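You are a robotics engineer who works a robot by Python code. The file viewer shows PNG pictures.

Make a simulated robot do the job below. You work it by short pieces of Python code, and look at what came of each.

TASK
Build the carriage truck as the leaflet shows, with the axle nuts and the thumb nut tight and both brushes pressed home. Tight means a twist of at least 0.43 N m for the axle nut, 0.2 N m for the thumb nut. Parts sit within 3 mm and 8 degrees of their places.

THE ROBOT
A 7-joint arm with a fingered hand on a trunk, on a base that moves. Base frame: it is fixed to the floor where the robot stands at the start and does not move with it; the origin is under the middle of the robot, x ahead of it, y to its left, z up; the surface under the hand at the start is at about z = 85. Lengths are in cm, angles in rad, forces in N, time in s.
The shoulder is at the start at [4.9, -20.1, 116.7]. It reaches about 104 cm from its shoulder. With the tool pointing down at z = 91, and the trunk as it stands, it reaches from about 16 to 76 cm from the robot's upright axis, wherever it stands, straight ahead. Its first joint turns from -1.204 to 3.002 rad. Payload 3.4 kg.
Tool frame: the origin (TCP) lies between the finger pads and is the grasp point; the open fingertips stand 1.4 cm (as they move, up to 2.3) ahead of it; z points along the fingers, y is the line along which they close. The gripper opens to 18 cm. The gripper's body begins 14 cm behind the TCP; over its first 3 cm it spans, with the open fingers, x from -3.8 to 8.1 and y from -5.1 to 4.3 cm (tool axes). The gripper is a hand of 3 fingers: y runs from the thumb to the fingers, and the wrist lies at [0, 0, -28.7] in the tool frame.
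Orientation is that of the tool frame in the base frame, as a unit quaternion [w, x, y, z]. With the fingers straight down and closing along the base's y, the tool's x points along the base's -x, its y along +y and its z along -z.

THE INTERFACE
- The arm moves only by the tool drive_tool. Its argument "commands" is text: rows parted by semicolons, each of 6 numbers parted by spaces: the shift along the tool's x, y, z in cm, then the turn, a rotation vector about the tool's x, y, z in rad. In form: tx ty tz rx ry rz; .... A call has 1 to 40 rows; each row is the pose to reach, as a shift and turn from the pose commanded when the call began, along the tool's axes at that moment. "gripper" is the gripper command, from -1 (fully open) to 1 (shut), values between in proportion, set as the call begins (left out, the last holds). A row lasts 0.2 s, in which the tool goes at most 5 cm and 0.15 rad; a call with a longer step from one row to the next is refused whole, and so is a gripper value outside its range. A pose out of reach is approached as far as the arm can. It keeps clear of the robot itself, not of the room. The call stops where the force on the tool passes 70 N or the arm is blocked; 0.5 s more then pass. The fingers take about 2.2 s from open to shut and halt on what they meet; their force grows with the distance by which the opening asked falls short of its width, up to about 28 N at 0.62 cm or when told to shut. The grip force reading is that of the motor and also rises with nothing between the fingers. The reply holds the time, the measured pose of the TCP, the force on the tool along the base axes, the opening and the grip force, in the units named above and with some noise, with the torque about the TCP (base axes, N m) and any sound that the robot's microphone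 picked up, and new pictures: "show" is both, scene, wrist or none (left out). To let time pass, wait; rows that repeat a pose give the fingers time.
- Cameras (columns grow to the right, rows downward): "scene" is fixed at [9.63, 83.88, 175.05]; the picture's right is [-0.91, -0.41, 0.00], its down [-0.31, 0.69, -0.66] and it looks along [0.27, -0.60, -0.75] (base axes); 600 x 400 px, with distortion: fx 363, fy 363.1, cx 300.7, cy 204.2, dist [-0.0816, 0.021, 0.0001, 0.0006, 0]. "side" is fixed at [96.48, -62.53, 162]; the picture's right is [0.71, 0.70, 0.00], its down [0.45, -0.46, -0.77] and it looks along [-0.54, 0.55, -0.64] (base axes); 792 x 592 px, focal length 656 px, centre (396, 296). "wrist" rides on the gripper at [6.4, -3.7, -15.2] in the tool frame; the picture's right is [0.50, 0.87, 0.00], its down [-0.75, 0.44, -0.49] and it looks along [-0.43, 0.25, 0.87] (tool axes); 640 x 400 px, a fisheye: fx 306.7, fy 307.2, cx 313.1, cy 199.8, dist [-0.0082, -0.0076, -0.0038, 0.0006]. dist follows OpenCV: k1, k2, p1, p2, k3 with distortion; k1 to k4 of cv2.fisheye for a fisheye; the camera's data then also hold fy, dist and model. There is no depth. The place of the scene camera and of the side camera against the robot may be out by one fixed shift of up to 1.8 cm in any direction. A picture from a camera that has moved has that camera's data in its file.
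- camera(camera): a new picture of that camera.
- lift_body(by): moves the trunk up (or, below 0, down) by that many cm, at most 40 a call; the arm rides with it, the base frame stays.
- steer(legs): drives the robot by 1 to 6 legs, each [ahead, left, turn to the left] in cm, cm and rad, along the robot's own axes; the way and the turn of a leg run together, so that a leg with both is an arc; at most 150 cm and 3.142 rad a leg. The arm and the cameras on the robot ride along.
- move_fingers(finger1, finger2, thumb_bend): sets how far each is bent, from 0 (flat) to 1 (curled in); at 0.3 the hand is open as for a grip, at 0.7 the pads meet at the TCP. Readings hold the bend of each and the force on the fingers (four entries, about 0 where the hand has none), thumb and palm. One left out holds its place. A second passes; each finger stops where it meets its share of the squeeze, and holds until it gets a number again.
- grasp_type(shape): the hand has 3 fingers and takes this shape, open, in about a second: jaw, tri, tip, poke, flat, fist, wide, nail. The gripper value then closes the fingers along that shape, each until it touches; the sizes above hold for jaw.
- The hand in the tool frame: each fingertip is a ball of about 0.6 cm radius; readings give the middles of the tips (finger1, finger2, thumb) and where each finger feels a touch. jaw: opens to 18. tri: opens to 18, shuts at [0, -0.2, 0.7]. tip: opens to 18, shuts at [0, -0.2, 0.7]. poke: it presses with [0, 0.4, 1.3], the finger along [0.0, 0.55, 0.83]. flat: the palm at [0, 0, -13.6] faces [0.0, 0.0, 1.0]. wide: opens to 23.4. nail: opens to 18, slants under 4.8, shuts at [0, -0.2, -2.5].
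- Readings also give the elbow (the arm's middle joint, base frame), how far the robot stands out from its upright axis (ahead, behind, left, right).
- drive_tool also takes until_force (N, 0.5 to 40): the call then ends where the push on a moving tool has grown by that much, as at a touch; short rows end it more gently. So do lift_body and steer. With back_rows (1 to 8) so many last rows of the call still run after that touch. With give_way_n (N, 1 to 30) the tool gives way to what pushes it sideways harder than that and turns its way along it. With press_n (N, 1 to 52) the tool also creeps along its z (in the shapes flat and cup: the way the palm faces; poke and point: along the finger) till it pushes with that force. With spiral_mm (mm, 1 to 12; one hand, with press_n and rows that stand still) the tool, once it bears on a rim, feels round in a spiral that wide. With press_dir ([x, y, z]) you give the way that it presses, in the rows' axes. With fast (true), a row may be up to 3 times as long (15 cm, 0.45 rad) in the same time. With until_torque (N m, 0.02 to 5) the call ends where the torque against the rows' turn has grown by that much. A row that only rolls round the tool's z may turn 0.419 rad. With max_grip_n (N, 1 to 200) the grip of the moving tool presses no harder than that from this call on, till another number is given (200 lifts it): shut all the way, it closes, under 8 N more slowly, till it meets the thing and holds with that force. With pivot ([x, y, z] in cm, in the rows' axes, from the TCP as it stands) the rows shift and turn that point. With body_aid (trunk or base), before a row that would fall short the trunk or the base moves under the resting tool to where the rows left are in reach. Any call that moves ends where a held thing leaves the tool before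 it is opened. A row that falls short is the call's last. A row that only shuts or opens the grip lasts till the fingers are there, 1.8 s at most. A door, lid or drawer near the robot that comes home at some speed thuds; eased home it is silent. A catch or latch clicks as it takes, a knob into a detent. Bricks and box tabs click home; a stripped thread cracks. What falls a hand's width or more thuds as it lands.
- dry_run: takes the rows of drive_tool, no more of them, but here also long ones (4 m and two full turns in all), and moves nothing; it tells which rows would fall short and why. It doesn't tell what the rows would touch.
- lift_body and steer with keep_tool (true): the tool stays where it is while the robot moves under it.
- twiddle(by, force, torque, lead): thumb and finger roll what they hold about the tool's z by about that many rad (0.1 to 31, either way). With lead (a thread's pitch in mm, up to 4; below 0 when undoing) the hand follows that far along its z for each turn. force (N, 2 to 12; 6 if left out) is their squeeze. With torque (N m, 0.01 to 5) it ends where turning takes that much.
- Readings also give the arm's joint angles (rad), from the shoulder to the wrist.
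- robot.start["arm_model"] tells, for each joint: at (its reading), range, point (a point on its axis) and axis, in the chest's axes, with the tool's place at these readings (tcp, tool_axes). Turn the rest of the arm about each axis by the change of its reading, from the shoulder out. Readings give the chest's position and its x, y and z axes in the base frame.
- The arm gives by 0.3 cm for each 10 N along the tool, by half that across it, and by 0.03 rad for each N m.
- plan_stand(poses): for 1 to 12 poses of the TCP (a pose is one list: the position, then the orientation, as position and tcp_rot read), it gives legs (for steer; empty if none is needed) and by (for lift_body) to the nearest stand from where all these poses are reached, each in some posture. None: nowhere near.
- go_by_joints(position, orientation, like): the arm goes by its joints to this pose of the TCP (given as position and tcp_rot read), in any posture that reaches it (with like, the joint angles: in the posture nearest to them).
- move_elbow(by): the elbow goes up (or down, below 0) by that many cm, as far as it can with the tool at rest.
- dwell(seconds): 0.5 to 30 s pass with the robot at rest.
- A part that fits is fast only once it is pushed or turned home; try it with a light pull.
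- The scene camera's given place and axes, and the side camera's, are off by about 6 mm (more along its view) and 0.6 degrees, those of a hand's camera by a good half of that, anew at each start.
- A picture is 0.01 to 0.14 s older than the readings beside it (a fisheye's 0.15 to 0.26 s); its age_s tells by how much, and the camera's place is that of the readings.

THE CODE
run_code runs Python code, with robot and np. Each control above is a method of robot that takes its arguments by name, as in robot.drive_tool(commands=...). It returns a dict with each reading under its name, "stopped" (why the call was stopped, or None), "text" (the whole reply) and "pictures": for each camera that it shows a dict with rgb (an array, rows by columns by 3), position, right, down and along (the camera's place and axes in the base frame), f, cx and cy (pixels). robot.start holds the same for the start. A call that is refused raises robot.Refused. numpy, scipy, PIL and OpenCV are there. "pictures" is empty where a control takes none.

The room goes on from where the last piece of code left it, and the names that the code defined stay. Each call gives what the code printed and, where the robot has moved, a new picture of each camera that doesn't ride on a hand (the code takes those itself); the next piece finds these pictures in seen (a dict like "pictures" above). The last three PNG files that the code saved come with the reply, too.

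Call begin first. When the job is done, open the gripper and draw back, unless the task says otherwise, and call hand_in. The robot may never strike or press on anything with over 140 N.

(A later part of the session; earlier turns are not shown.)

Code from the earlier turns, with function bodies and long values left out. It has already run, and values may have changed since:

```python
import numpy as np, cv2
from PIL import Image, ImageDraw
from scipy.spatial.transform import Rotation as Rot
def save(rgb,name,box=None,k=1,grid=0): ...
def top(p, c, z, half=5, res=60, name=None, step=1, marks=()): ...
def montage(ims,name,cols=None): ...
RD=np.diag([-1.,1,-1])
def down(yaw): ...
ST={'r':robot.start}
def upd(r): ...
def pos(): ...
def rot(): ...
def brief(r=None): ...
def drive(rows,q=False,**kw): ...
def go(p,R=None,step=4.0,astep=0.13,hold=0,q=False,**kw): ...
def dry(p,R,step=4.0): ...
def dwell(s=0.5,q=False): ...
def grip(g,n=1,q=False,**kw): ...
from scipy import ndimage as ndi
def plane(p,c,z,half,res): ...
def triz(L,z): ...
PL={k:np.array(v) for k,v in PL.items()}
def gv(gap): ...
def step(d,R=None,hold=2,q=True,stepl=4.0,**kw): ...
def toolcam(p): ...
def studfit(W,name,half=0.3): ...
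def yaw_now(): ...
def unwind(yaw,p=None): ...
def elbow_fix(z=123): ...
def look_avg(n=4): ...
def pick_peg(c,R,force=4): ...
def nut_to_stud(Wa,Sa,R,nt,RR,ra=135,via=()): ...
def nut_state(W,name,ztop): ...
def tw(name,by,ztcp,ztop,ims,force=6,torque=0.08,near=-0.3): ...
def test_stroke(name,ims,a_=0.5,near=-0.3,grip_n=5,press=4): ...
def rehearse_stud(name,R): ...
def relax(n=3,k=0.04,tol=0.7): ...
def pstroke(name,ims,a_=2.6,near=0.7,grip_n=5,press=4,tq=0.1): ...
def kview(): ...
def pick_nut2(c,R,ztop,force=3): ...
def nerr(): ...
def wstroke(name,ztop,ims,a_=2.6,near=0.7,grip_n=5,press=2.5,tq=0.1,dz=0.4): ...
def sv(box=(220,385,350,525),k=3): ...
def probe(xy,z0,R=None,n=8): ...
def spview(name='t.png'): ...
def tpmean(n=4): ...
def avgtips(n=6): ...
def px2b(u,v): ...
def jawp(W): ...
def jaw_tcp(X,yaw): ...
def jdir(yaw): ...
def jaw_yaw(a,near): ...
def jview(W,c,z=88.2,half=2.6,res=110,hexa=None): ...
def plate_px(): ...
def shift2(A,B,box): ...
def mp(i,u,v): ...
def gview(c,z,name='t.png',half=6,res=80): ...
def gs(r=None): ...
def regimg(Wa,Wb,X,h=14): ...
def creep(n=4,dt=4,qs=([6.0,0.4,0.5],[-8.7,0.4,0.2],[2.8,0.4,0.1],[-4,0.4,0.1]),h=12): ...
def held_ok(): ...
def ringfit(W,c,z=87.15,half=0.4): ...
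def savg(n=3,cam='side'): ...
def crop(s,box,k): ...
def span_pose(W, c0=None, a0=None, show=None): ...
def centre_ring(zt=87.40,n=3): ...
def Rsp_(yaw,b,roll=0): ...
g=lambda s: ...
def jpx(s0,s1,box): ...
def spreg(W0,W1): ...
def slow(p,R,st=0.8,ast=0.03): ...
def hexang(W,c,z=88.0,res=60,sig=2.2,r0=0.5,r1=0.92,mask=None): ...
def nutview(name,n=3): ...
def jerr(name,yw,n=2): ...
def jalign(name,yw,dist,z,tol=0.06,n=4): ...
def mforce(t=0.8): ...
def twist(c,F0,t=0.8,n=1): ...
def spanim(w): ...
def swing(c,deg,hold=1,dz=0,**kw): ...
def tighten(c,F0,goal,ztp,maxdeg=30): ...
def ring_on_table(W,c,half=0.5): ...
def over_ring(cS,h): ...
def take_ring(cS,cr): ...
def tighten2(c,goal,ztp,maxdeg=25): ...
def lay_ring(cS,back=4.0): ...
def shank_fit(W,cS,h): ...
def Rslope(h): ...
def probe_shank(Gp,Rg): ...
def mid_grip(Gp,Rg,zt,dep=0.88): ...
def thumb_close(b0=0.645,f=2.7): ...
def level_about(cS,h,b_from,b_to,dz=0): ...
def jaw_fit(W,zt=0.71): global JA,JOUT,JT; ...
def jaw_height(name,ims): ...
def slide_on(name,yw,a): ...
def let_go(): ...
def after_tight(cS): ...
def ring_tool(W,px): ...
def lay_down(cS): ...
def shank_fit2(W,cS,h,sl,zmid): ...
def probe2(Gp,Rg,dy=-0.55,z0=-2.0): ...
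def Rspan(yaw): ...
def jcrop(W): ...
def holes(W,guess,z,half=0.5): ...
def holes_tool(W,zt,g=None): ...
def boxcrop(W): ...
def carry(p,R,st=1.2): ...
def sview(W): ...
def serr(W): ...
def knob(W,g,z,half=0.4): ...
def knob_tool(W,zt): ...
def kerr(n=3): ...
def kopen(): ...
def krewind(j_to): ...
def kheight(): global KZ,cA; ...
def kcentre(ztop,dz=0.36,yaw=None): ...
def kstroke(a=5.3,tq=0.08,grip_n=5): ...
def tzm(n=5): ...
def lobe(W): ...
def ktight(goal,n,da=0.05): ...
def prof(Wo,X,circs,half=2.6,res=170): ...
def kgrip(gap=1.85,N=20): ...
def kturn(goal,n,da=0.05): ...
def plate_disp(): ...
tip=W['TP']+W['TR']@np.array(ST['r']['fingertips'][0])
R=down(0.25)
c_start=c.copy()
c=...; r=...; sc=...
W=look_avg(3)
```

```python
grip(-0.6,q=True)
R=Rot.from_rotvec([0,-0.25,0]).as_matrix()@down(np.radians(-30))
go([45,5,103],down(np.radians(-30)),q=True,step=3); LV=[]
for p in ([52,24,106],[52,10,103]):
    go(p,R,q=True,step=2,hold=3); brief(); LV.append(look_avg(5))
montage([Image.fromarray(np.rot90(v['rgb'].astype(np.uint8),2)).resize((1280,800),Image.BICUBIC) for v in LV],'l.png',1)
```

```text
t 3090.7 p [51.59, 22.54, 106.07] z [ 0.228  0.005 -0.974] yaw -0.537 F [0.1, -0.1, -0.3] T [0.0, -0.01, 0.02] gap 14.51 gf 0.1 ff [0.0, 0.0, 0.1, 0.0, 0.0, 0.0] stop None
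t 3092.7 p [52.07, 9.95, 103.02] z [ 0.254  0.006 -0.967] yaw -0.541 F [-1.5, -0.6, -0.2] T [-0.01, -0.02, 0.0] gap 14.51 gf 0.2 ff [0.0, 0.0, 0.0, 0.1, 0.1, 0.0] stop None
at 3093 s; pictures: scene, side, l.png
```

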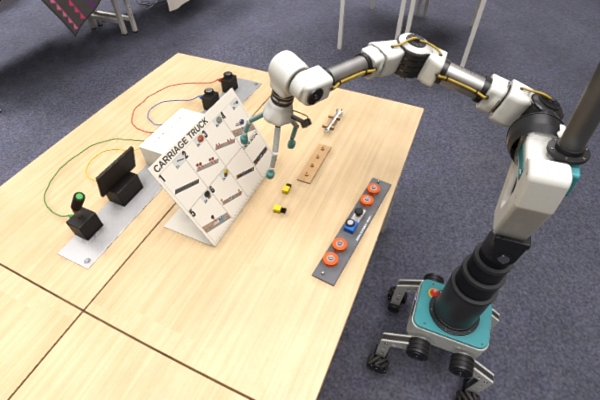

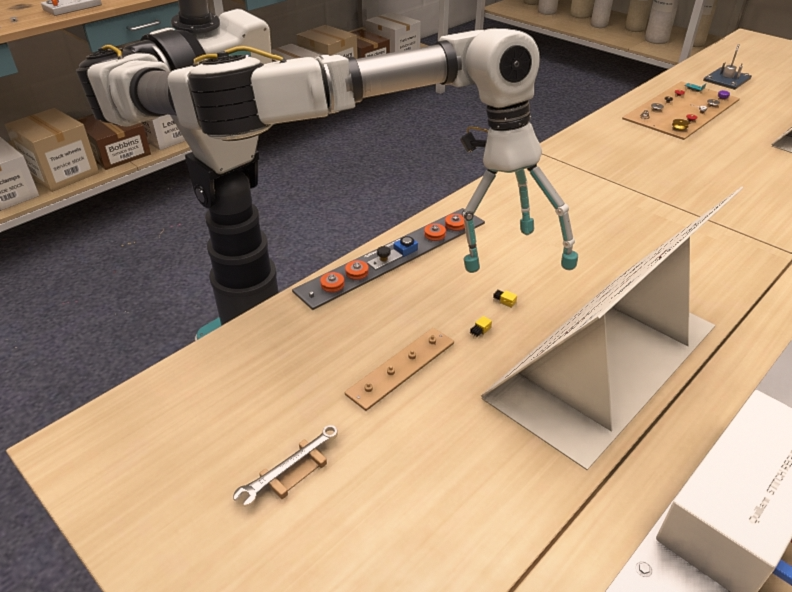

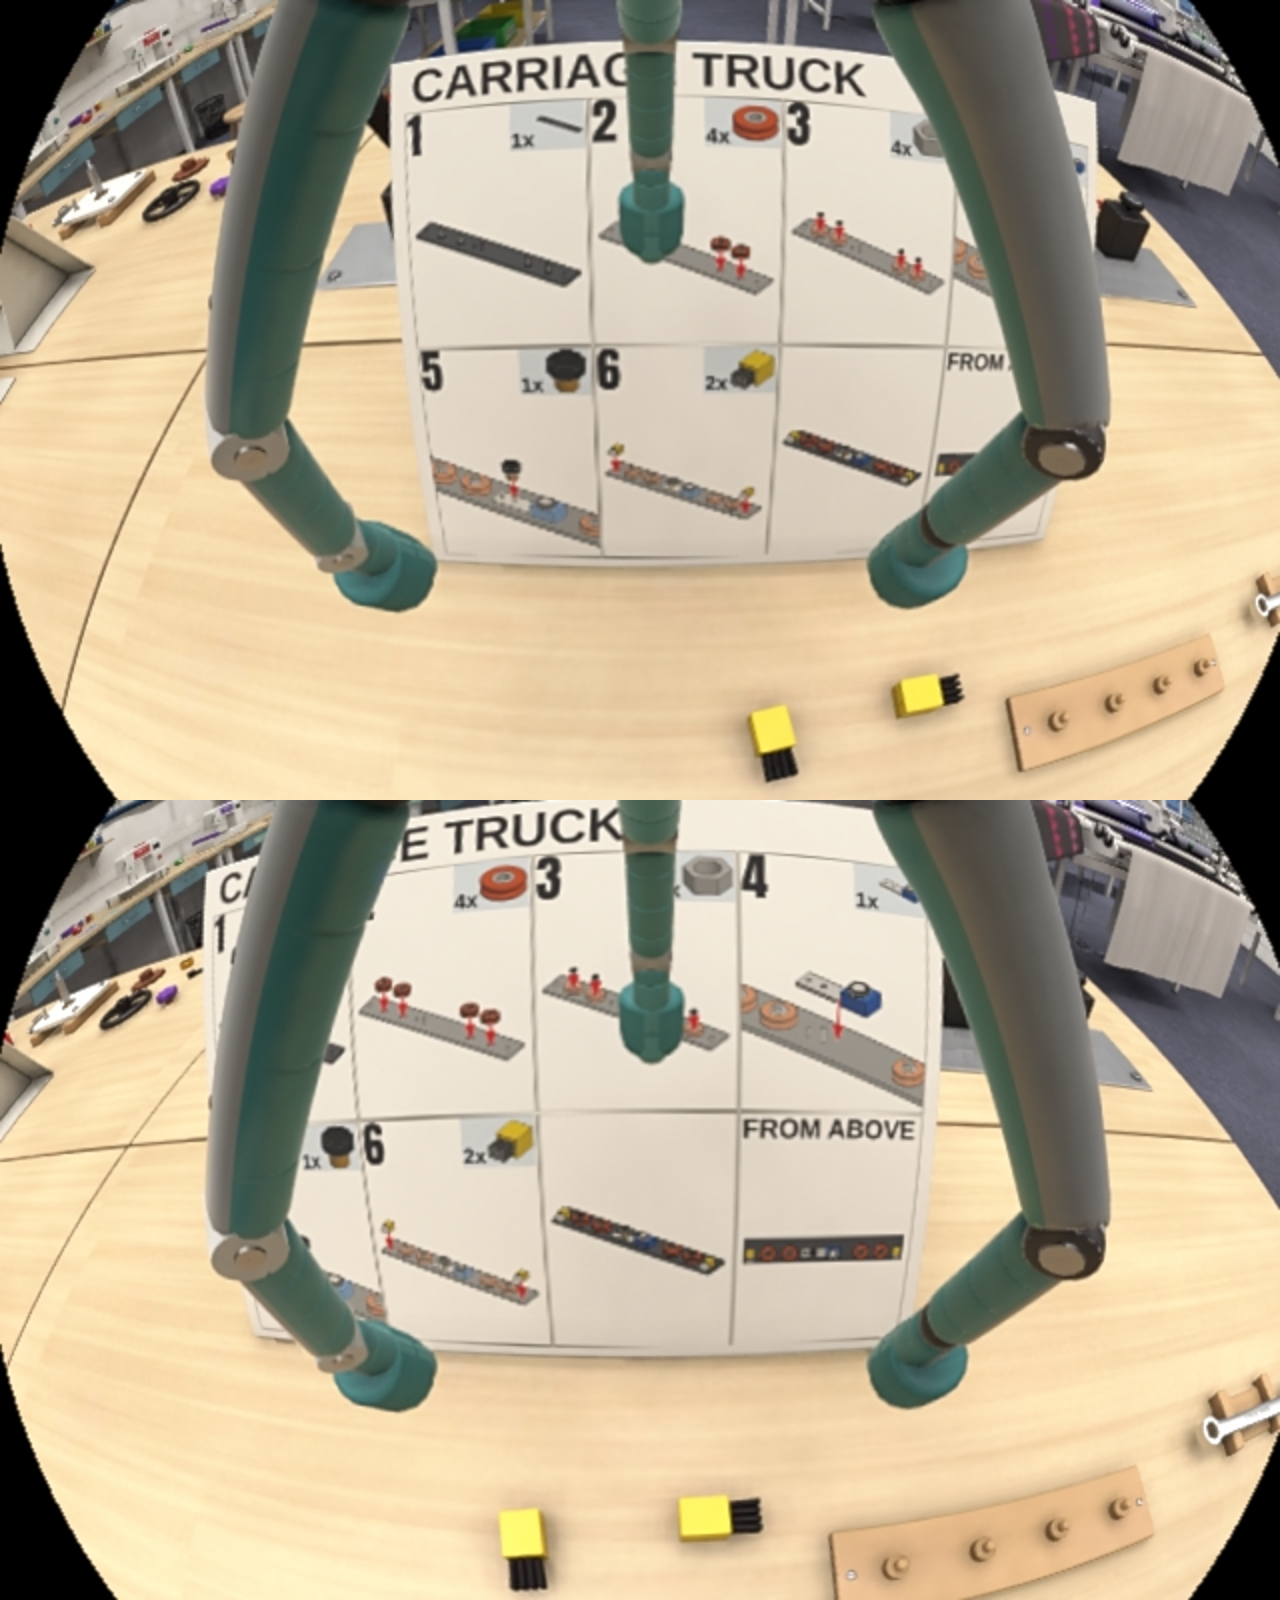

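```python
v=LV[1]; I=np.rot90(v['rgb'].astype(np.uint8),2); a=Image.fromarray(I).crop((365,205,460,245)).resize((1235,520),Image.BICUBIC); b=Image.fromarray(I).crop((180,155,275,260)).resize((570,630),Image.BICUBIC)
save(a,'a.png'); save(b,'b.png')
go([46,8,98],down(-0.5),q=True,step=2); grip(0.3,q=True)
BV=[]
for p,yw_ in (((48,7.5,91),-0.5),((48,7.5,91),1.05),((47,16.3,91),1.05),((47,16.3,91),-0.5)):
    go(p,down(yw_),q=True,step=2,hold=3); BV.append(look_avg(4))
montage([top(BV[0],(48,7),86.75,half=3,res=75),top(BV[1],(48,7),86.75,half=3,res=75),top(BV[2],(46.5,16.3),86.75,half=3,res=75),top(BV[3],(46.5,16.3),86.75,half=3,res=75)],'c.png',2); print(ST['r']['joint angles'],ST['r']['elbow'])
```

```text
[1.749, -0.108, -1.655, 0.96, 1.696, -1.543, 0.005] [20.91, -10.09, 120.65]
at 3105 s; pictures: scene, side, a.png, b.png, c.png
```

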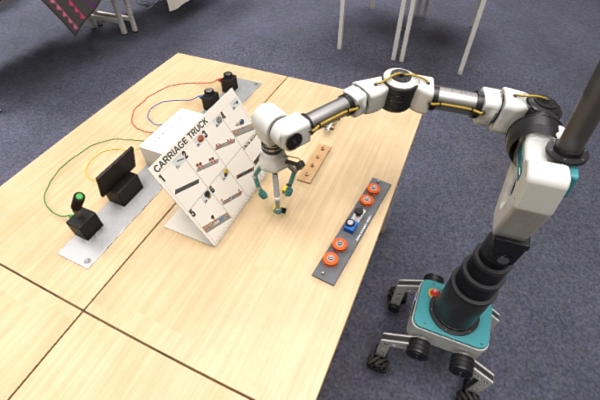

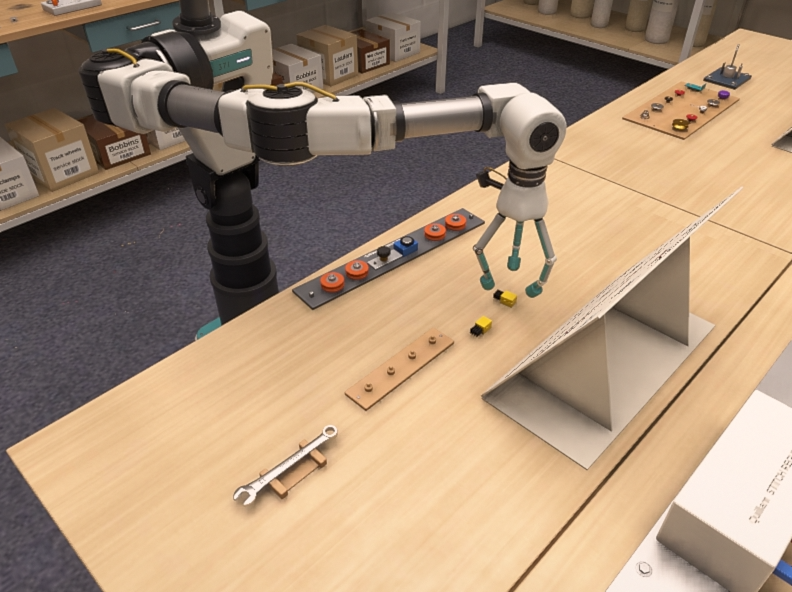

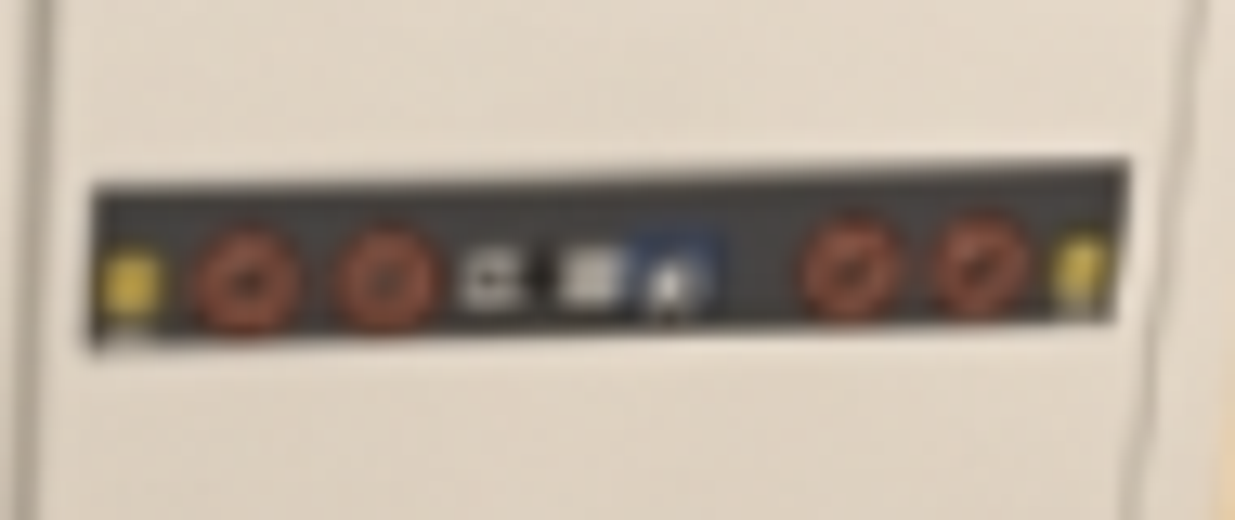

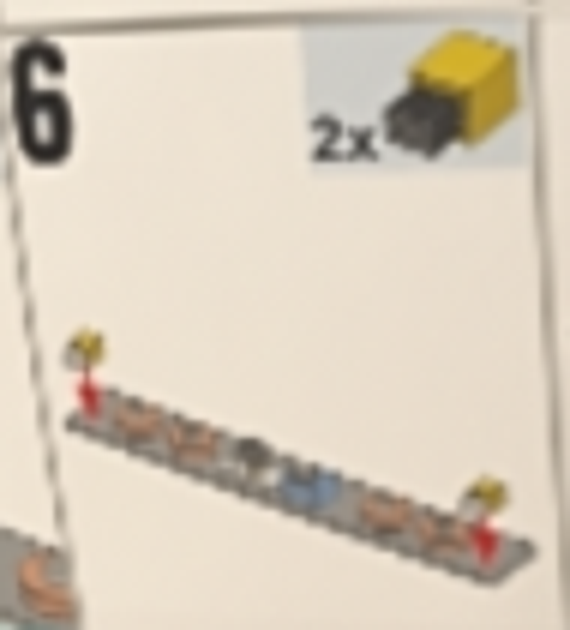

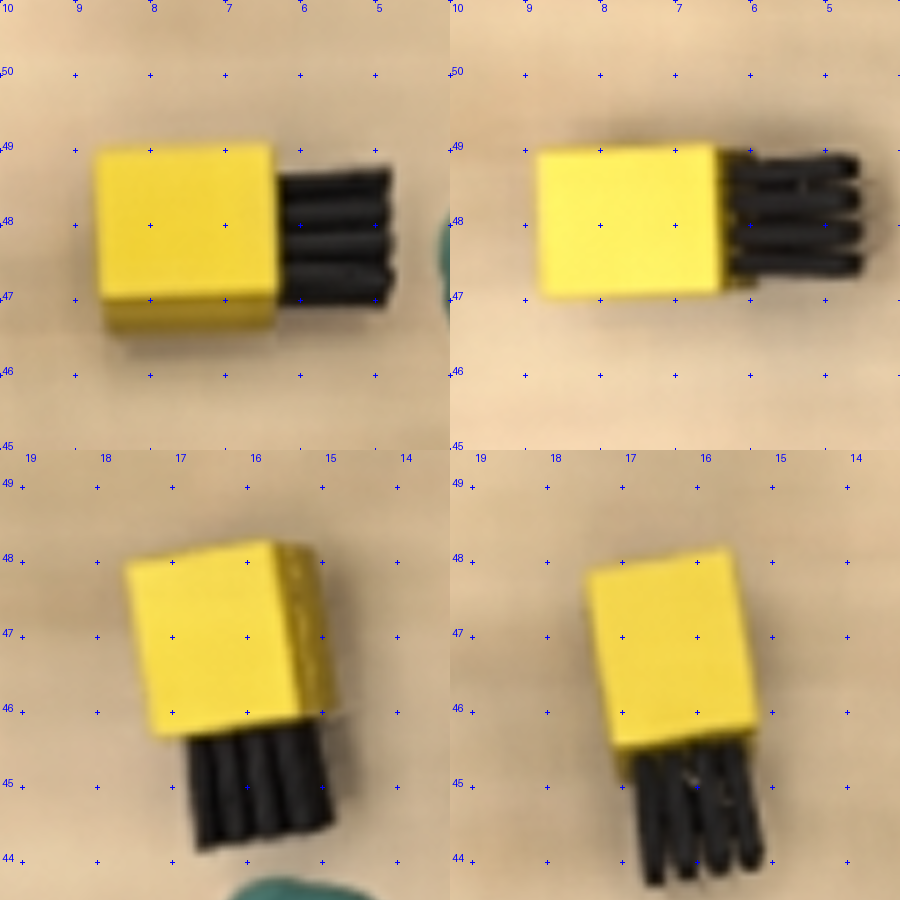

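```python
def rectfit(W,c,z,a0,L=2.38,B=2.0,half=0.35,da=6,res=60,f=None,sig=2.0,ast=0.5):
    H=half+np.hypot(L,B)/2+0.3; c=np.array(c[:2],float); I=plane(W,c,z,H,res).astype(np.float32); v=(I[...,1]-I[...,2]) if f is None else f(I)
    gx=-ndi.gaussian_filter(v,sig,order=(1,0)); gy=-ndi.gaussian_filter(v,sig,order=(0,1)); t=np.linspace(-0.85,0.85,12)
    P=np.vstack([np.c_[np.full(12,s*L/2),t*B/2] for s in (1,-1)]+[np.c_[t*L/2,np.full(12,s*B/2)] for s in (1,-1)]); N=np.vstack([np.tile([s,0],(12,1)) for s in (1,-1)]+[np.tile([0,s],(12,1)) for s in (1,-1)])
    o=np.arange(-half,half+1e-6,1/res); OX,OY=np.meshgrid(o,o,indexing='ij'); best=(-1e9,)
    for a in a0+np.radians(np.arange(-da,da+0.01,ast)):
        M=np.array([[np.cos(a),np.sin(a)],[-np.sin(a),np.cos(a)]]); p=P@M; n=N@M
        I_=np.rint((H-(OX[...,None]+p[:,0]))*res).astype(int); J=np.rint((H-(OY[...,None]+p[:,1]))*res).astype(int)
        g=-(gx[I_,J]*n[:,0]+gy[I_,J]*n[:,1]); S=(np.sign(g)*np.sqrt(np.abs(g))).mean(-1); i,j=np.unravel_index(np.argmax(S),S.shape)
        if S[i,j]>best[0]: best=(S[i,j],np.array([c[0]+o[i],c[1]+o[j],z]),a)
    return best[1],best[2],float(best[0])
F1=[rectfit(v,(48.05,7.55),86.8,np.radians(-88.5)) for v in BV[:2]]; F2=[rectfit(v,(46.93,16.4),86.8,np.radians(-171)) for v in BV[2:]]
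for Fs,Vs in ((F1,BV[:2]),(F2,BV[2:])):
    print([(f[0].round(2),round(np.degrees(f[1]),1),round(f[2],2)) for f in Fs],triz([(v,f[0][:2]) for v,f in zip(Vs,Fs)],86.8))
PV={}
go([33,24,94],down(0.94),q=True,step=2.5)
for nm,p,yw_ in (('P2a',(25.4,37,90),0.94),('P2b',(25.0,32.6,90.3),0.94),('P2c',(25.0,32.6,90.3),-0.6)):
    go([p[0],p[1],max(p[2],pos()[2]-1)],down(yw_),q=True,step=2); go(p,down(yw_),q=True,step=1,hold=3); PV[nm]=look_avg(5)
montage([top(PV[k],(24.95,32.6),86.85,half=1.2,res=170) for k in PV],'c.png',3); print([studfit(PV[k],'S4') for k in PV])
```

```text
[(array([48.03,  7.5 , 86.8 ]), np.float64(-88.0), 2.64), (array([48.05,  7.58, 86.8 ]), np.float64(-88.5), 2.67)] (array([48.028,  7.523, 86.885]), [0.034619701643076664, 0.03461970164306196])
[(array([46.96, 16.43, 86.8 ]), np.float64(-171.5), 2.59), (array([46.81, 16.33, 86.8 ]), np.float64(-170.5), 2.65)] (array([46.905, 16.393, 86.733]), [0.08516482279443208, 0.08516482279441631])
[(array([24.512, 27.812, 88.7  ]), 0.2812309514217542), (array([24.425, 27.9  , 88.7  ]), 0.2807838031075289), (array([24.6, 27.7, 88.7]), 0.15467606968340644)]
at 3119 s; pictures: scene, side, c.png
```

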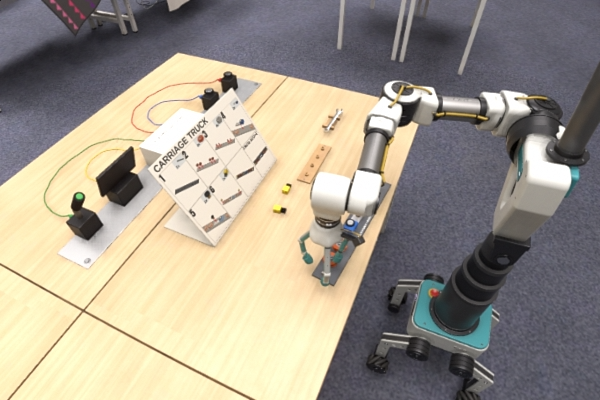

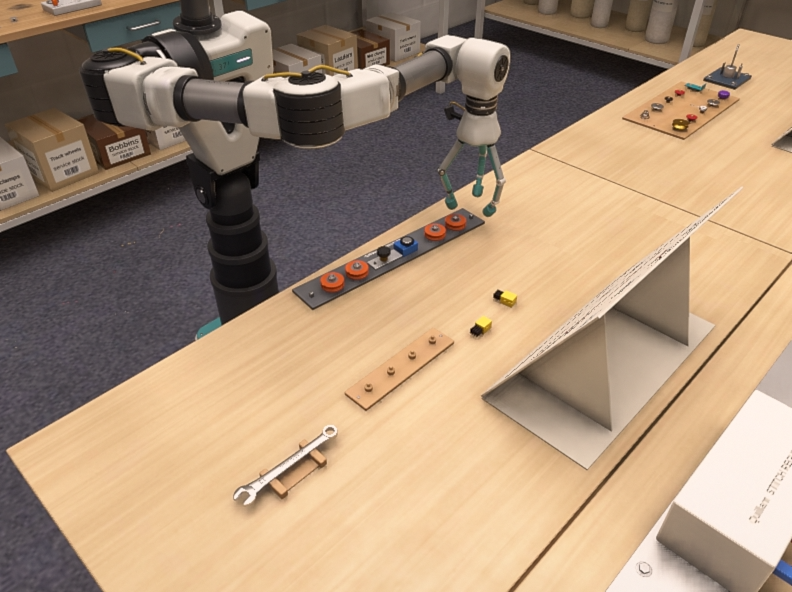

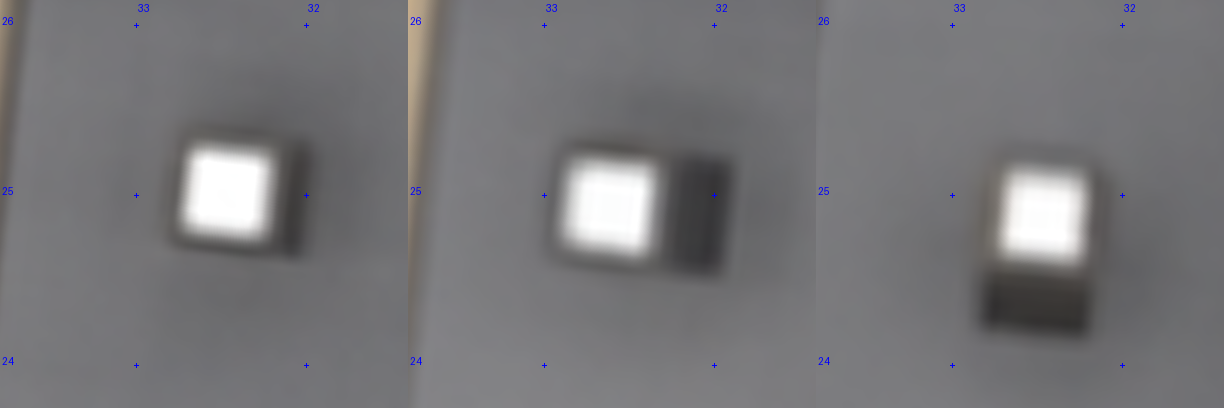

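```python
ZB=86.82
def ud(a): return np.array([np.cos(a),np.sin(a),0.])
def brush_hover(c,ab,side):
    cam=ab+side*np.pi/2; yw=(cam-np.radians(210)+np.pi)%(2*np.pi)-np.pi
    go([pos()[0],pos()[1],max(pos()[2],93)],rot(),q=True,step=2); unwind(yw,np.r_[c[:2],92]+ud(cam)*1.4)
    for i in range(2): upd(robot.move_fingers(finger1=0.686,finger2=0.57,thumb_bend=0.686))
    dwell(1.0,q=True); gs()
    go(np.r_[c[:2],88.6]+ud(cam)*1.4,down(yw),q=True,step=0.8,hold=3)
    W=look_avg(3); c,ab,sc=rectfit(W,c,ZB,ab); print(c.round(2),np.degrees(ab).round(1),sc); return W,c,ab
W,cB,aB=brush_hover(np.array([48.04,7.53,ZB]),np.radians(-88.3),-1)
Image.fromarray(W['rgb'].astype(np.uint8)).save('w.png'); save(top(W,cB,ZB,half=3.5,res=100),'a.png')
```

```text
t 3122.8 p [46.55, 7.24, 91.98] z [-0.003 -0.003 -1.   ] yaw -0.501 F [-0.4, -0.7, -0.4] T [-0.04, 0.04, -0.01] gap 6.35 gf 0.1 ff [0.0, 0.0, 0.0, 0.0, 0.1, 0.0] stop None
[1.717, 0.145, -1.587, 1.244, 1.628, -1.588, 0.033] [21.24, -19.68, 120.12]
  tips [[1.07, 0.5, 0.69], [-3.27, 1.88, 0.7], [0.01, -1.14, 0.72]] ff [0.0, 0.1, 0.0] touch None [0.68, 0.56, 0.68]
[48.07  7.53 86.82] -87.8 2.1363066895446154
at 3128 s; pictures: scene, side, w.png, a.png
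```

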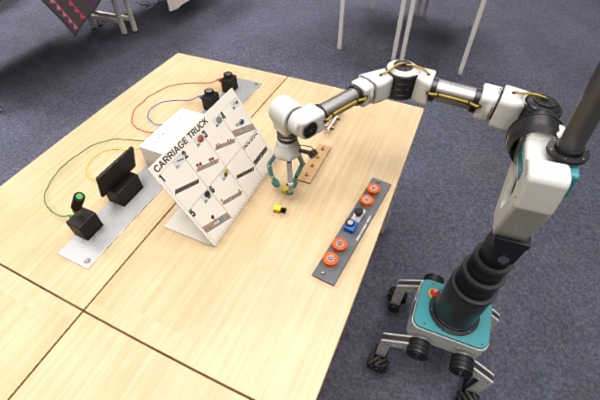

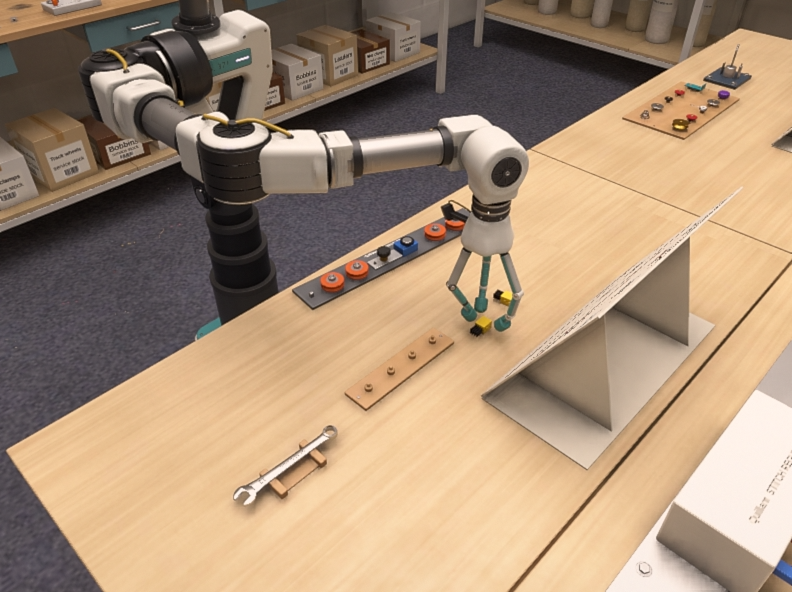

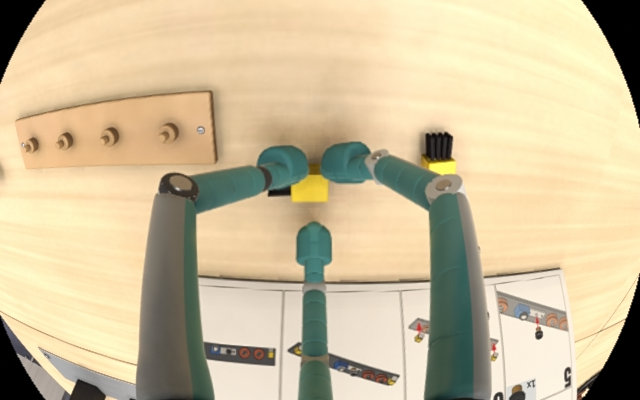

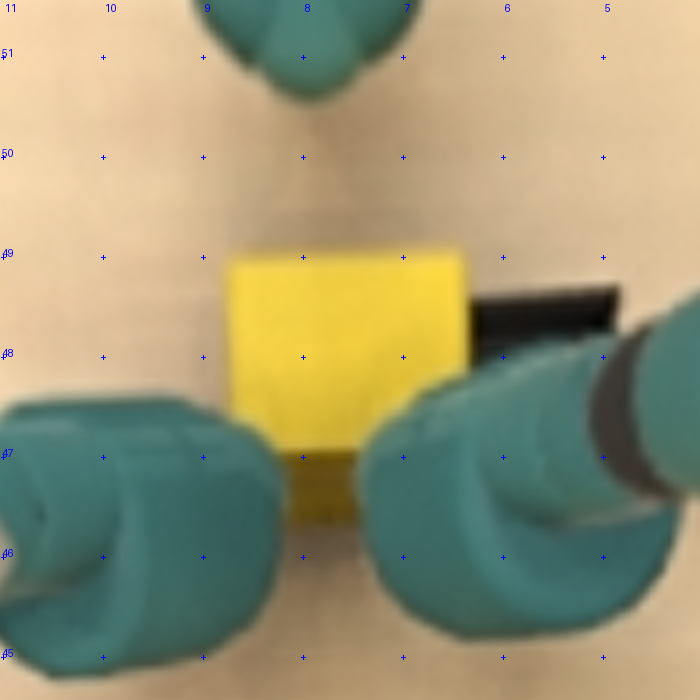

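```python
def brush_down(c,ab,side,zg=86.98):
    for off,z in ((1.4,88.5),(1.35,87.0),(1.3,zg),(1.15,zg)):
        for it in range(2):
            W=look_avg(2); c,a2,sc=rectfit(W,c,ZB,ab,half=0.25,da=2); cam=ab+side*np.pi/2; e=np.r_[c[:2],z]+ud(cam)*off-W['TP']
            if np.linalg.norm(e)<0.09: break
            r=step(e*0.92,down(cam-np.radians(210)),stepl=0.2,until_force=2.5)
            if r['stopped']: print('stopped'); gs(); break
        print(c.round(2),np.degrees(a2).round(1),round(sc,2),e.round(2))
    return W,c
def f2_close(b0=0.6,f=3.6):
    b=b0
    while b<0.66:
        r=upd(robot.move_fingers(finger2=float(round(b,3)))); ff=r['finger forces']
        if ff[1]>0.3: print(round(b,3),end=''); gs()
        if ff[1]>f: break
        b+=0.006
    return b
upd(robot.move_fingers(finger1=0.695,thumb_bend=0.695)); gs()
W,cB=brush_down(cB,np.radians(-88.0),-1); gs()
b=f2_close(); print(mforce()); W=look_avg(3); print(rectfit(W,cB,ZB,np.radians(-88))); save(crop(W,(253,125,373,245),6),'w.png')
```

```text
tips [[0.86, 0.44, 0.72], [-3.27, 1.88, 0.7], [0.02, -0.86, 0.73]] ff [0.1, 0.0, 0.1] touch None [0.69, 0.56, 0.69]
[48.01  7.71 86.82] -89.5 1.9 [-0.04  0.02 -0.05]
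[48.09  7.61 86.82] -88.5 2.64 [ 0.14  0.02 -0.3 ]
[48.06  7.63 86.82] -88.0 2.81 [-0.02  0.02 -0.08]
[48.06  7.56 86.82] -88.0 2.73 [ 0.06 -0.07  0.11]
  tips [[0.86, 0.44, 0.72], [-3.27, 1.88, 0.7], [0.02, -0.86, 0.73]] ff [0.1, 0.1, 0.0] touch None [0.69, 0.56, 0.69]
0.612  tips [[0.86, 0.44, 0.72], [-2.35, 1.3, 0.78], [0.02, -0.86, 0.73]] ff [0.3, 0.7, 0.5] touch [None, [-1.8, 1.02, 0.7], [-0.53, -0.55, 0.68]] [0.69, 0.61, 0.69]
0.618  tips [[0.86, 0.44, 0.72], [-2.37, 1.42, 0.57], [0.04, -0.8, 0.75]] ff [0.2, 0.6, 0.4] touch [None, [-1.73, 1.18, 0.6], [-0.49, -0.5, 0.65]] [0.69, 0.61, 0.7]
0.624  tips [[0.84, 0.3, 0.71], [-2.16, 1.15, 0.71], [-0.02, -1.01, 0.69]] ff [0.7, 1.5, 0.9] touch [[0.37, 0.56, 0.68], [-1.82, 0.93, 0.68], [-0.43, -0.83, 0.69]] [0.69, 0.62, 0.69]
0.63  tips [[0.83, 0.57, 0.8], [-2.12, 1.51, 0.9], [0.05, -0.59, 0.85]] ff [2.5, 4.1, 1.5] touch [[0.4, 0.88, 0.73], [-1.7, 1.36, 0.93], [-0.37, -0.43, 0.82]] [0.68, 0.61, 0.7]
(array([0.29, 0.24, 2.55]), array([0.02, 0.01, 0.01]))
(array([48.073,  7.68 , 86.82 ]), np.float64(-1.5009831567151233), 2.7239257841896083)
at 3143 s; pictures: scene, side, w.png
```

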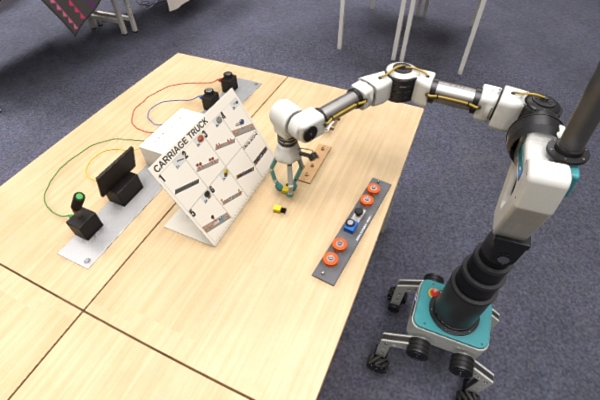

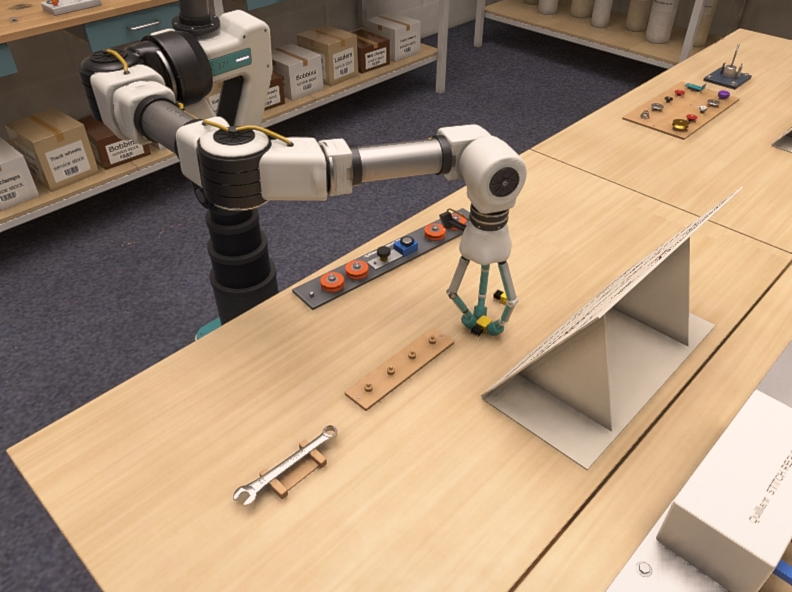

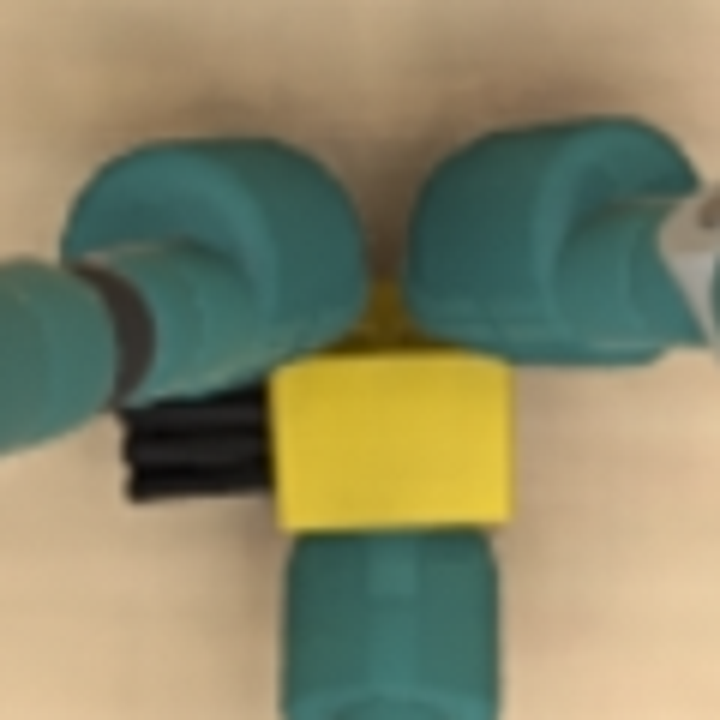

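```python
def brush_tool(W,zt,g,a):
    c,a2,sc=rectfit(toolcam(W),g,-zt,a,half=0.4,da=6); return RD@c,a2,sc   # angle in the flipped frame: world angle = a2 + yaw
W=look_avg(3); c,a,sc=rectfit(W,cB,ZB,np.radians(-86)); bt=W['TR'].T@(c-W['TP']); ZTB=bt[2]; at=a-yaw_now(); print(bt,np.degrees(at))
BT,AT,sc=brush_tool(W,ZTB,(RD@bt)[:2],at); print(BT,np.degrees(AT),sc); ims=[crop(W,(263,150,373,240),5)]; s_a=savg()
step([0,0,0.8],stepl=0.1); gs(); print(mforce()); W=look_avg(3); r_=brush_tool(W,ZTB,(RD@BT)[:2],AT); print(r_[0],np.degrees(r_[1]),r_[2]); ims.append(crop(W,(263,150,373,240),5))
dwell(3,q=True); gs(); W=look_avg(3); r_=brush_tool(W,ZTB,(RD@BT)[:2],AT); print(r_[0],np.degrees(r_[1]),r_[2]); montage(ims,'m.png',2)
montage([crop(s_a,(455,300,510,345),10),crop(savg(),(455,300,510,345),10)],'s.png',2)
```

```text
[-0.874  0.79   0.208] -57.98282982197395
[-0.874  0.79   0.208] -57.98282982197395 2.7471644006468883
  tips [[0.83, 0.57, 0.8], [-2.12, 1.51, 0.9], [0.05, -0.59, 0.85]] ff [2.7, 3.9, 1.5] touch [[0.43, 0.86, 0.77], [-1.75, 1.26, 0.9], [-0.39, -0.37, 0.76]] [0.68, 0.61, 0.7]
(array([ 0.03,  0.12, -0.05]), array([ 0.  ,  0.  , -0.02]))
[-0.858  0.757  0.208] -57.48282982197395 2.6299189975536312
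  tips [[0.83, 0.57, 0.8], [-2.12, 1.51, 0.9], [0.05, -0.59, 0.85]] ff [2.6, 4.0, 1.6] touch [[0.36, 0.89, 0.83], [-1.66, 1.32, 0.87], [-0.46, -0.34, 0.77]] [0.68, 0.61, 0.7]
[-0.841  0.74   0.208] -57.48282982197395 2.6778584603797158
at 3149 s; pictures: scene, side, m.png, s.png
```

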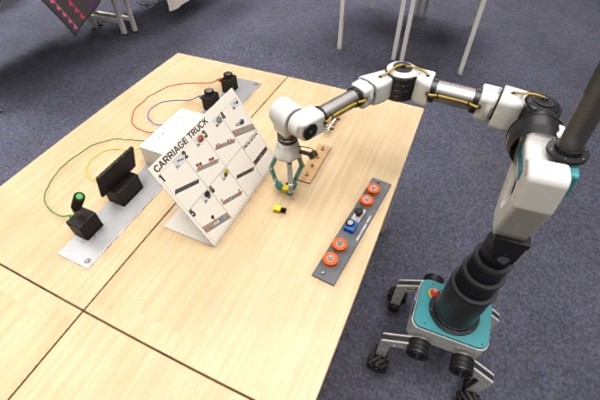

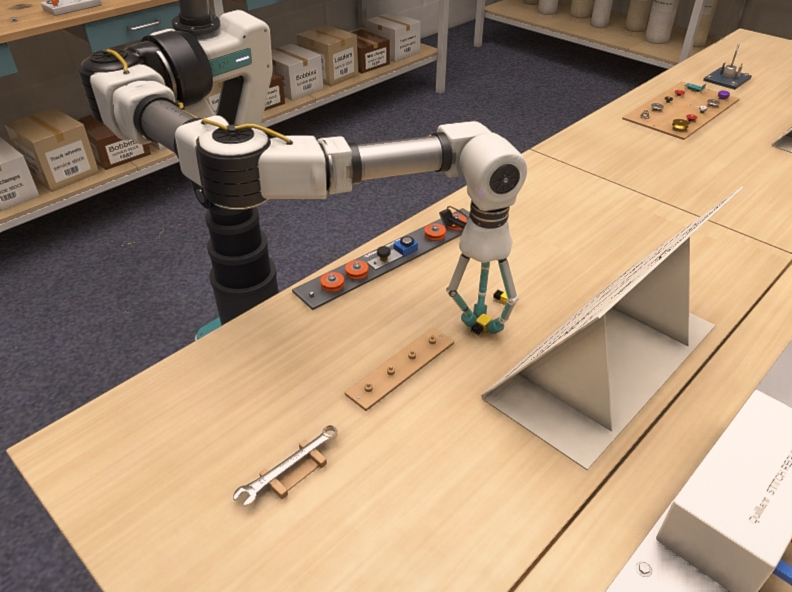

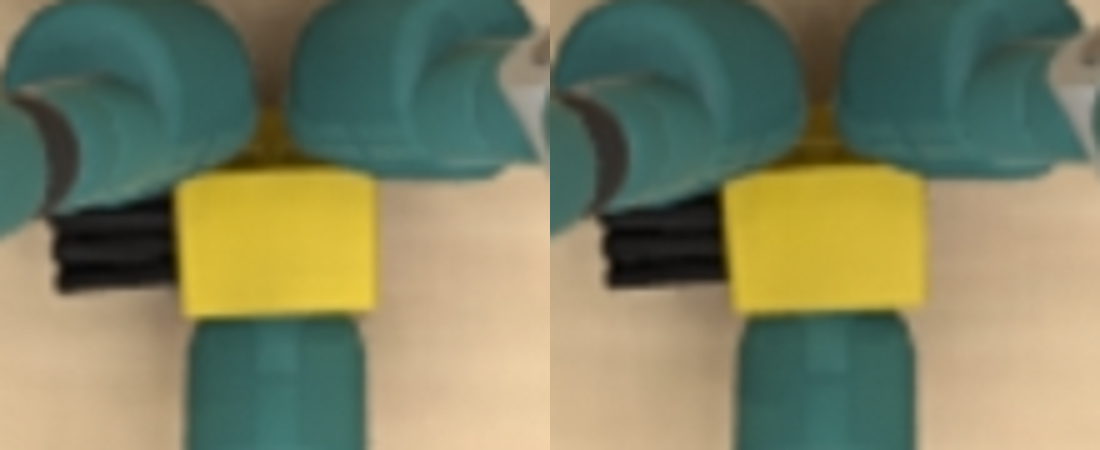

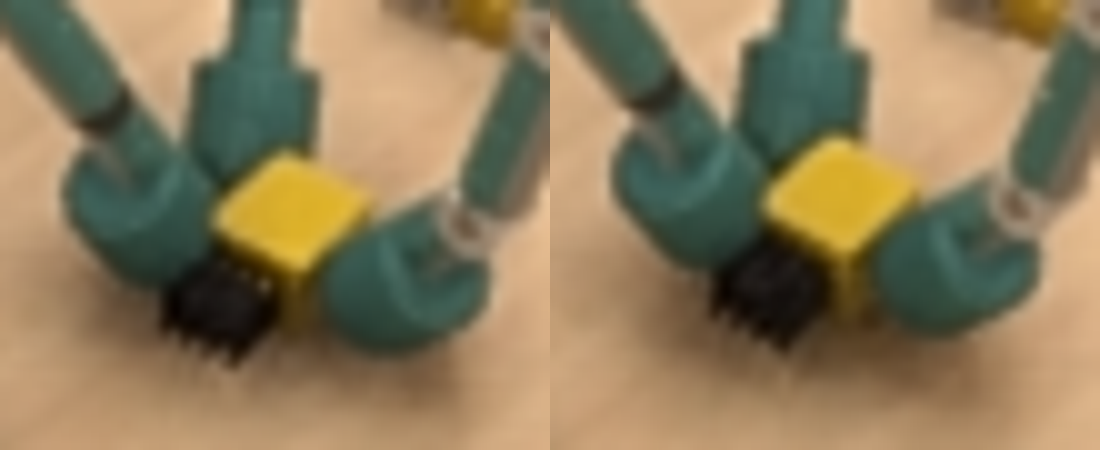

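```python
BT,AT,sc=r_
def held_ok():
    f=ST['r']['finger forces']; return f[1]>0.8 and ST['r']['stopped'] is None
PA=np.radians(-6.1); YB=PA-AT; print(YB)
slow([45,7.5,89.0],rot(),st=0.4); slow([37,14,88.6],down(0.0),st=0.8); slow([33,35,88.6],down(YB),st=1.0,ast=0.04)
slow([30,35,89.7],down(YB),st=0.5); slow([25.3,34.6,89.7],down(YB),st=0.5)
Wa=look_avg(5); r_=brush_tool(Wa,ZTB,(RD@BT)[:2],AT); print(r_[0],np.degrees(r_[1]),r_[2]); Image.fromarray(Wa['rgb'].astype(np.uint8)).save('w.png')
def pegfit(W,g,z=86.9): return rectfit(W,g,z,PA,L=0.52,B=0.52,half=0.35,da=4,res=100,f=lambda I:I.mean(2),sig=2.5,ast=1)
cp,ap,sc=pegfit(Wa,(25.0,32.55)); cs,s2=studfit(Wa,'S4'); print(cp,np.degrees(ap),sc,cs,s2,cp-cs); save(top(Wa,cp,86.9,half=2,res=150,marks=[(cp[0],cp[1],0.35)]),'a.png')
```

```text
0.8967995593853773
t 3151.0 p [45.05, 7.62, 88.86] z [ 0.002 -0.    -1.   ] yaw -0.489 F [-0.8, 0.1, 0.0] T [0.01, -0.01, -0.02] gap 0.03 gf 4.1 ff [2.7, 4.0, 0.1, 0.0, 1.5, 0.0] stop None
  tips [[0.83, 0.57, 0.8], [-2.12, 1.51, 0.9], [0.05, -0.59, 0.85]] ff [2.7, 4.0, 1.5] touch [[0.39, 0.97, 0.76], [-1.72, 1.28, 0.83], [-0.33, -0.46, 0.72]] [0.68, 0.61, 0.7]
t 3154.9 p [37.01, 13.99, 88.75] z [ 0.     0.006 -1.   ] yaw 0.0 F [1.0, 0.2, 0.0] T [0.0, 0.0, -0.01] gap 0.03 gf 3.8 ff [2.6, 4.1, 0.0, 0.0, 1.5, 0.1] stop None
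  tips [[0.83, 0.57, 0.8], [-2.12, 1.51, 0.9], [0.05, -0.59, 0.85]] ff [2.6, 4.1, 1.5] touch [[0.36, 0.92, 0.78], [-1.68, 1.35, 0.97], [-0.35, -0.43, 0.73]] [0.68, 0.61, 0.7]
t 3160.7 p [33.09, 33.86, 88.59] z [ 0.004  0.002 -1.   ] yaw 0.851 F [-0.1, 0.0, 0.9] T [0.0, -0.02, 0.0] gap 0.03 gf 4.4 ff [2.5, 4.0, 0.0, 0.0, 1.5, 0.0] stop None
  tips [[0.83, 0.57, 0.8], [-2.12, 1.51, 0.9], [0.05, -0.59, 0.85]] ff [2.5, 4.0, 1.5] touch [[0.42, 0.92, 0.86], [-1.65, 1.23, 0.88], [-0.35, -0.46, 0.84]] [0.68, 0.61, 0.7]
t 3162.6 p [30.13, 35.13, 89.79] z [-0.006 -0.001 -1.   ] yaw 0.9 F [0.2, 0.1, 0.4] T [-0.04, -0.02, -0.01] gap 0.03 gf 4.0 ff [2.4, 4.0, 0.0, 0.0, 1.5, 0.1] stop None
  tips [[0.83, 0.57, 0.8], [-2.12, 1.51, 0.9], [0.05, -0.59, 0.85]] ff [2.4, 4.0, 1.5] touch [[0.37, 0.95, 0.77], [-1.71, 1.27, 0.93], [-0.4, -0.39, 0.8]] [0.68, 0.61, 0.7]
t 3165.2 p [25.27, 34.73, 89.57] z [ 0.003 -0.005 -1.   ] yaw 0.898 F [0.5, 0.3, -0.1] T [0.01, 0.03, 0.01] gap 0.03 gf 4.5 ff [2.5, 4.1, 0.0, 0.1, 1.5, 0.0] stop None
  tips [[0.83, 0.57, 0.8], [-2.12, 1.51, 0.9], [0.05, -0.59, 0.85]] ff [2.5, 4.1, 1.5] touch [[0.38, 0.88, 0.76], [-1.79, 1.33, 0.89], [-0.42, -0.36, 0.8]] [0.68, 0.61, 0.7]
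[-0.858  0.74   0.208] -57.48282982197395 2.8543411566674854
[24.84 32.46 86.9 ] -7.1 2.3738026210951975 [24.4 27.8 88.7] 0.21258053074441974 [ 0.44  4.66 -1.8 ]
at 3165 s; pictures: scene, side, w.png, a.png
```

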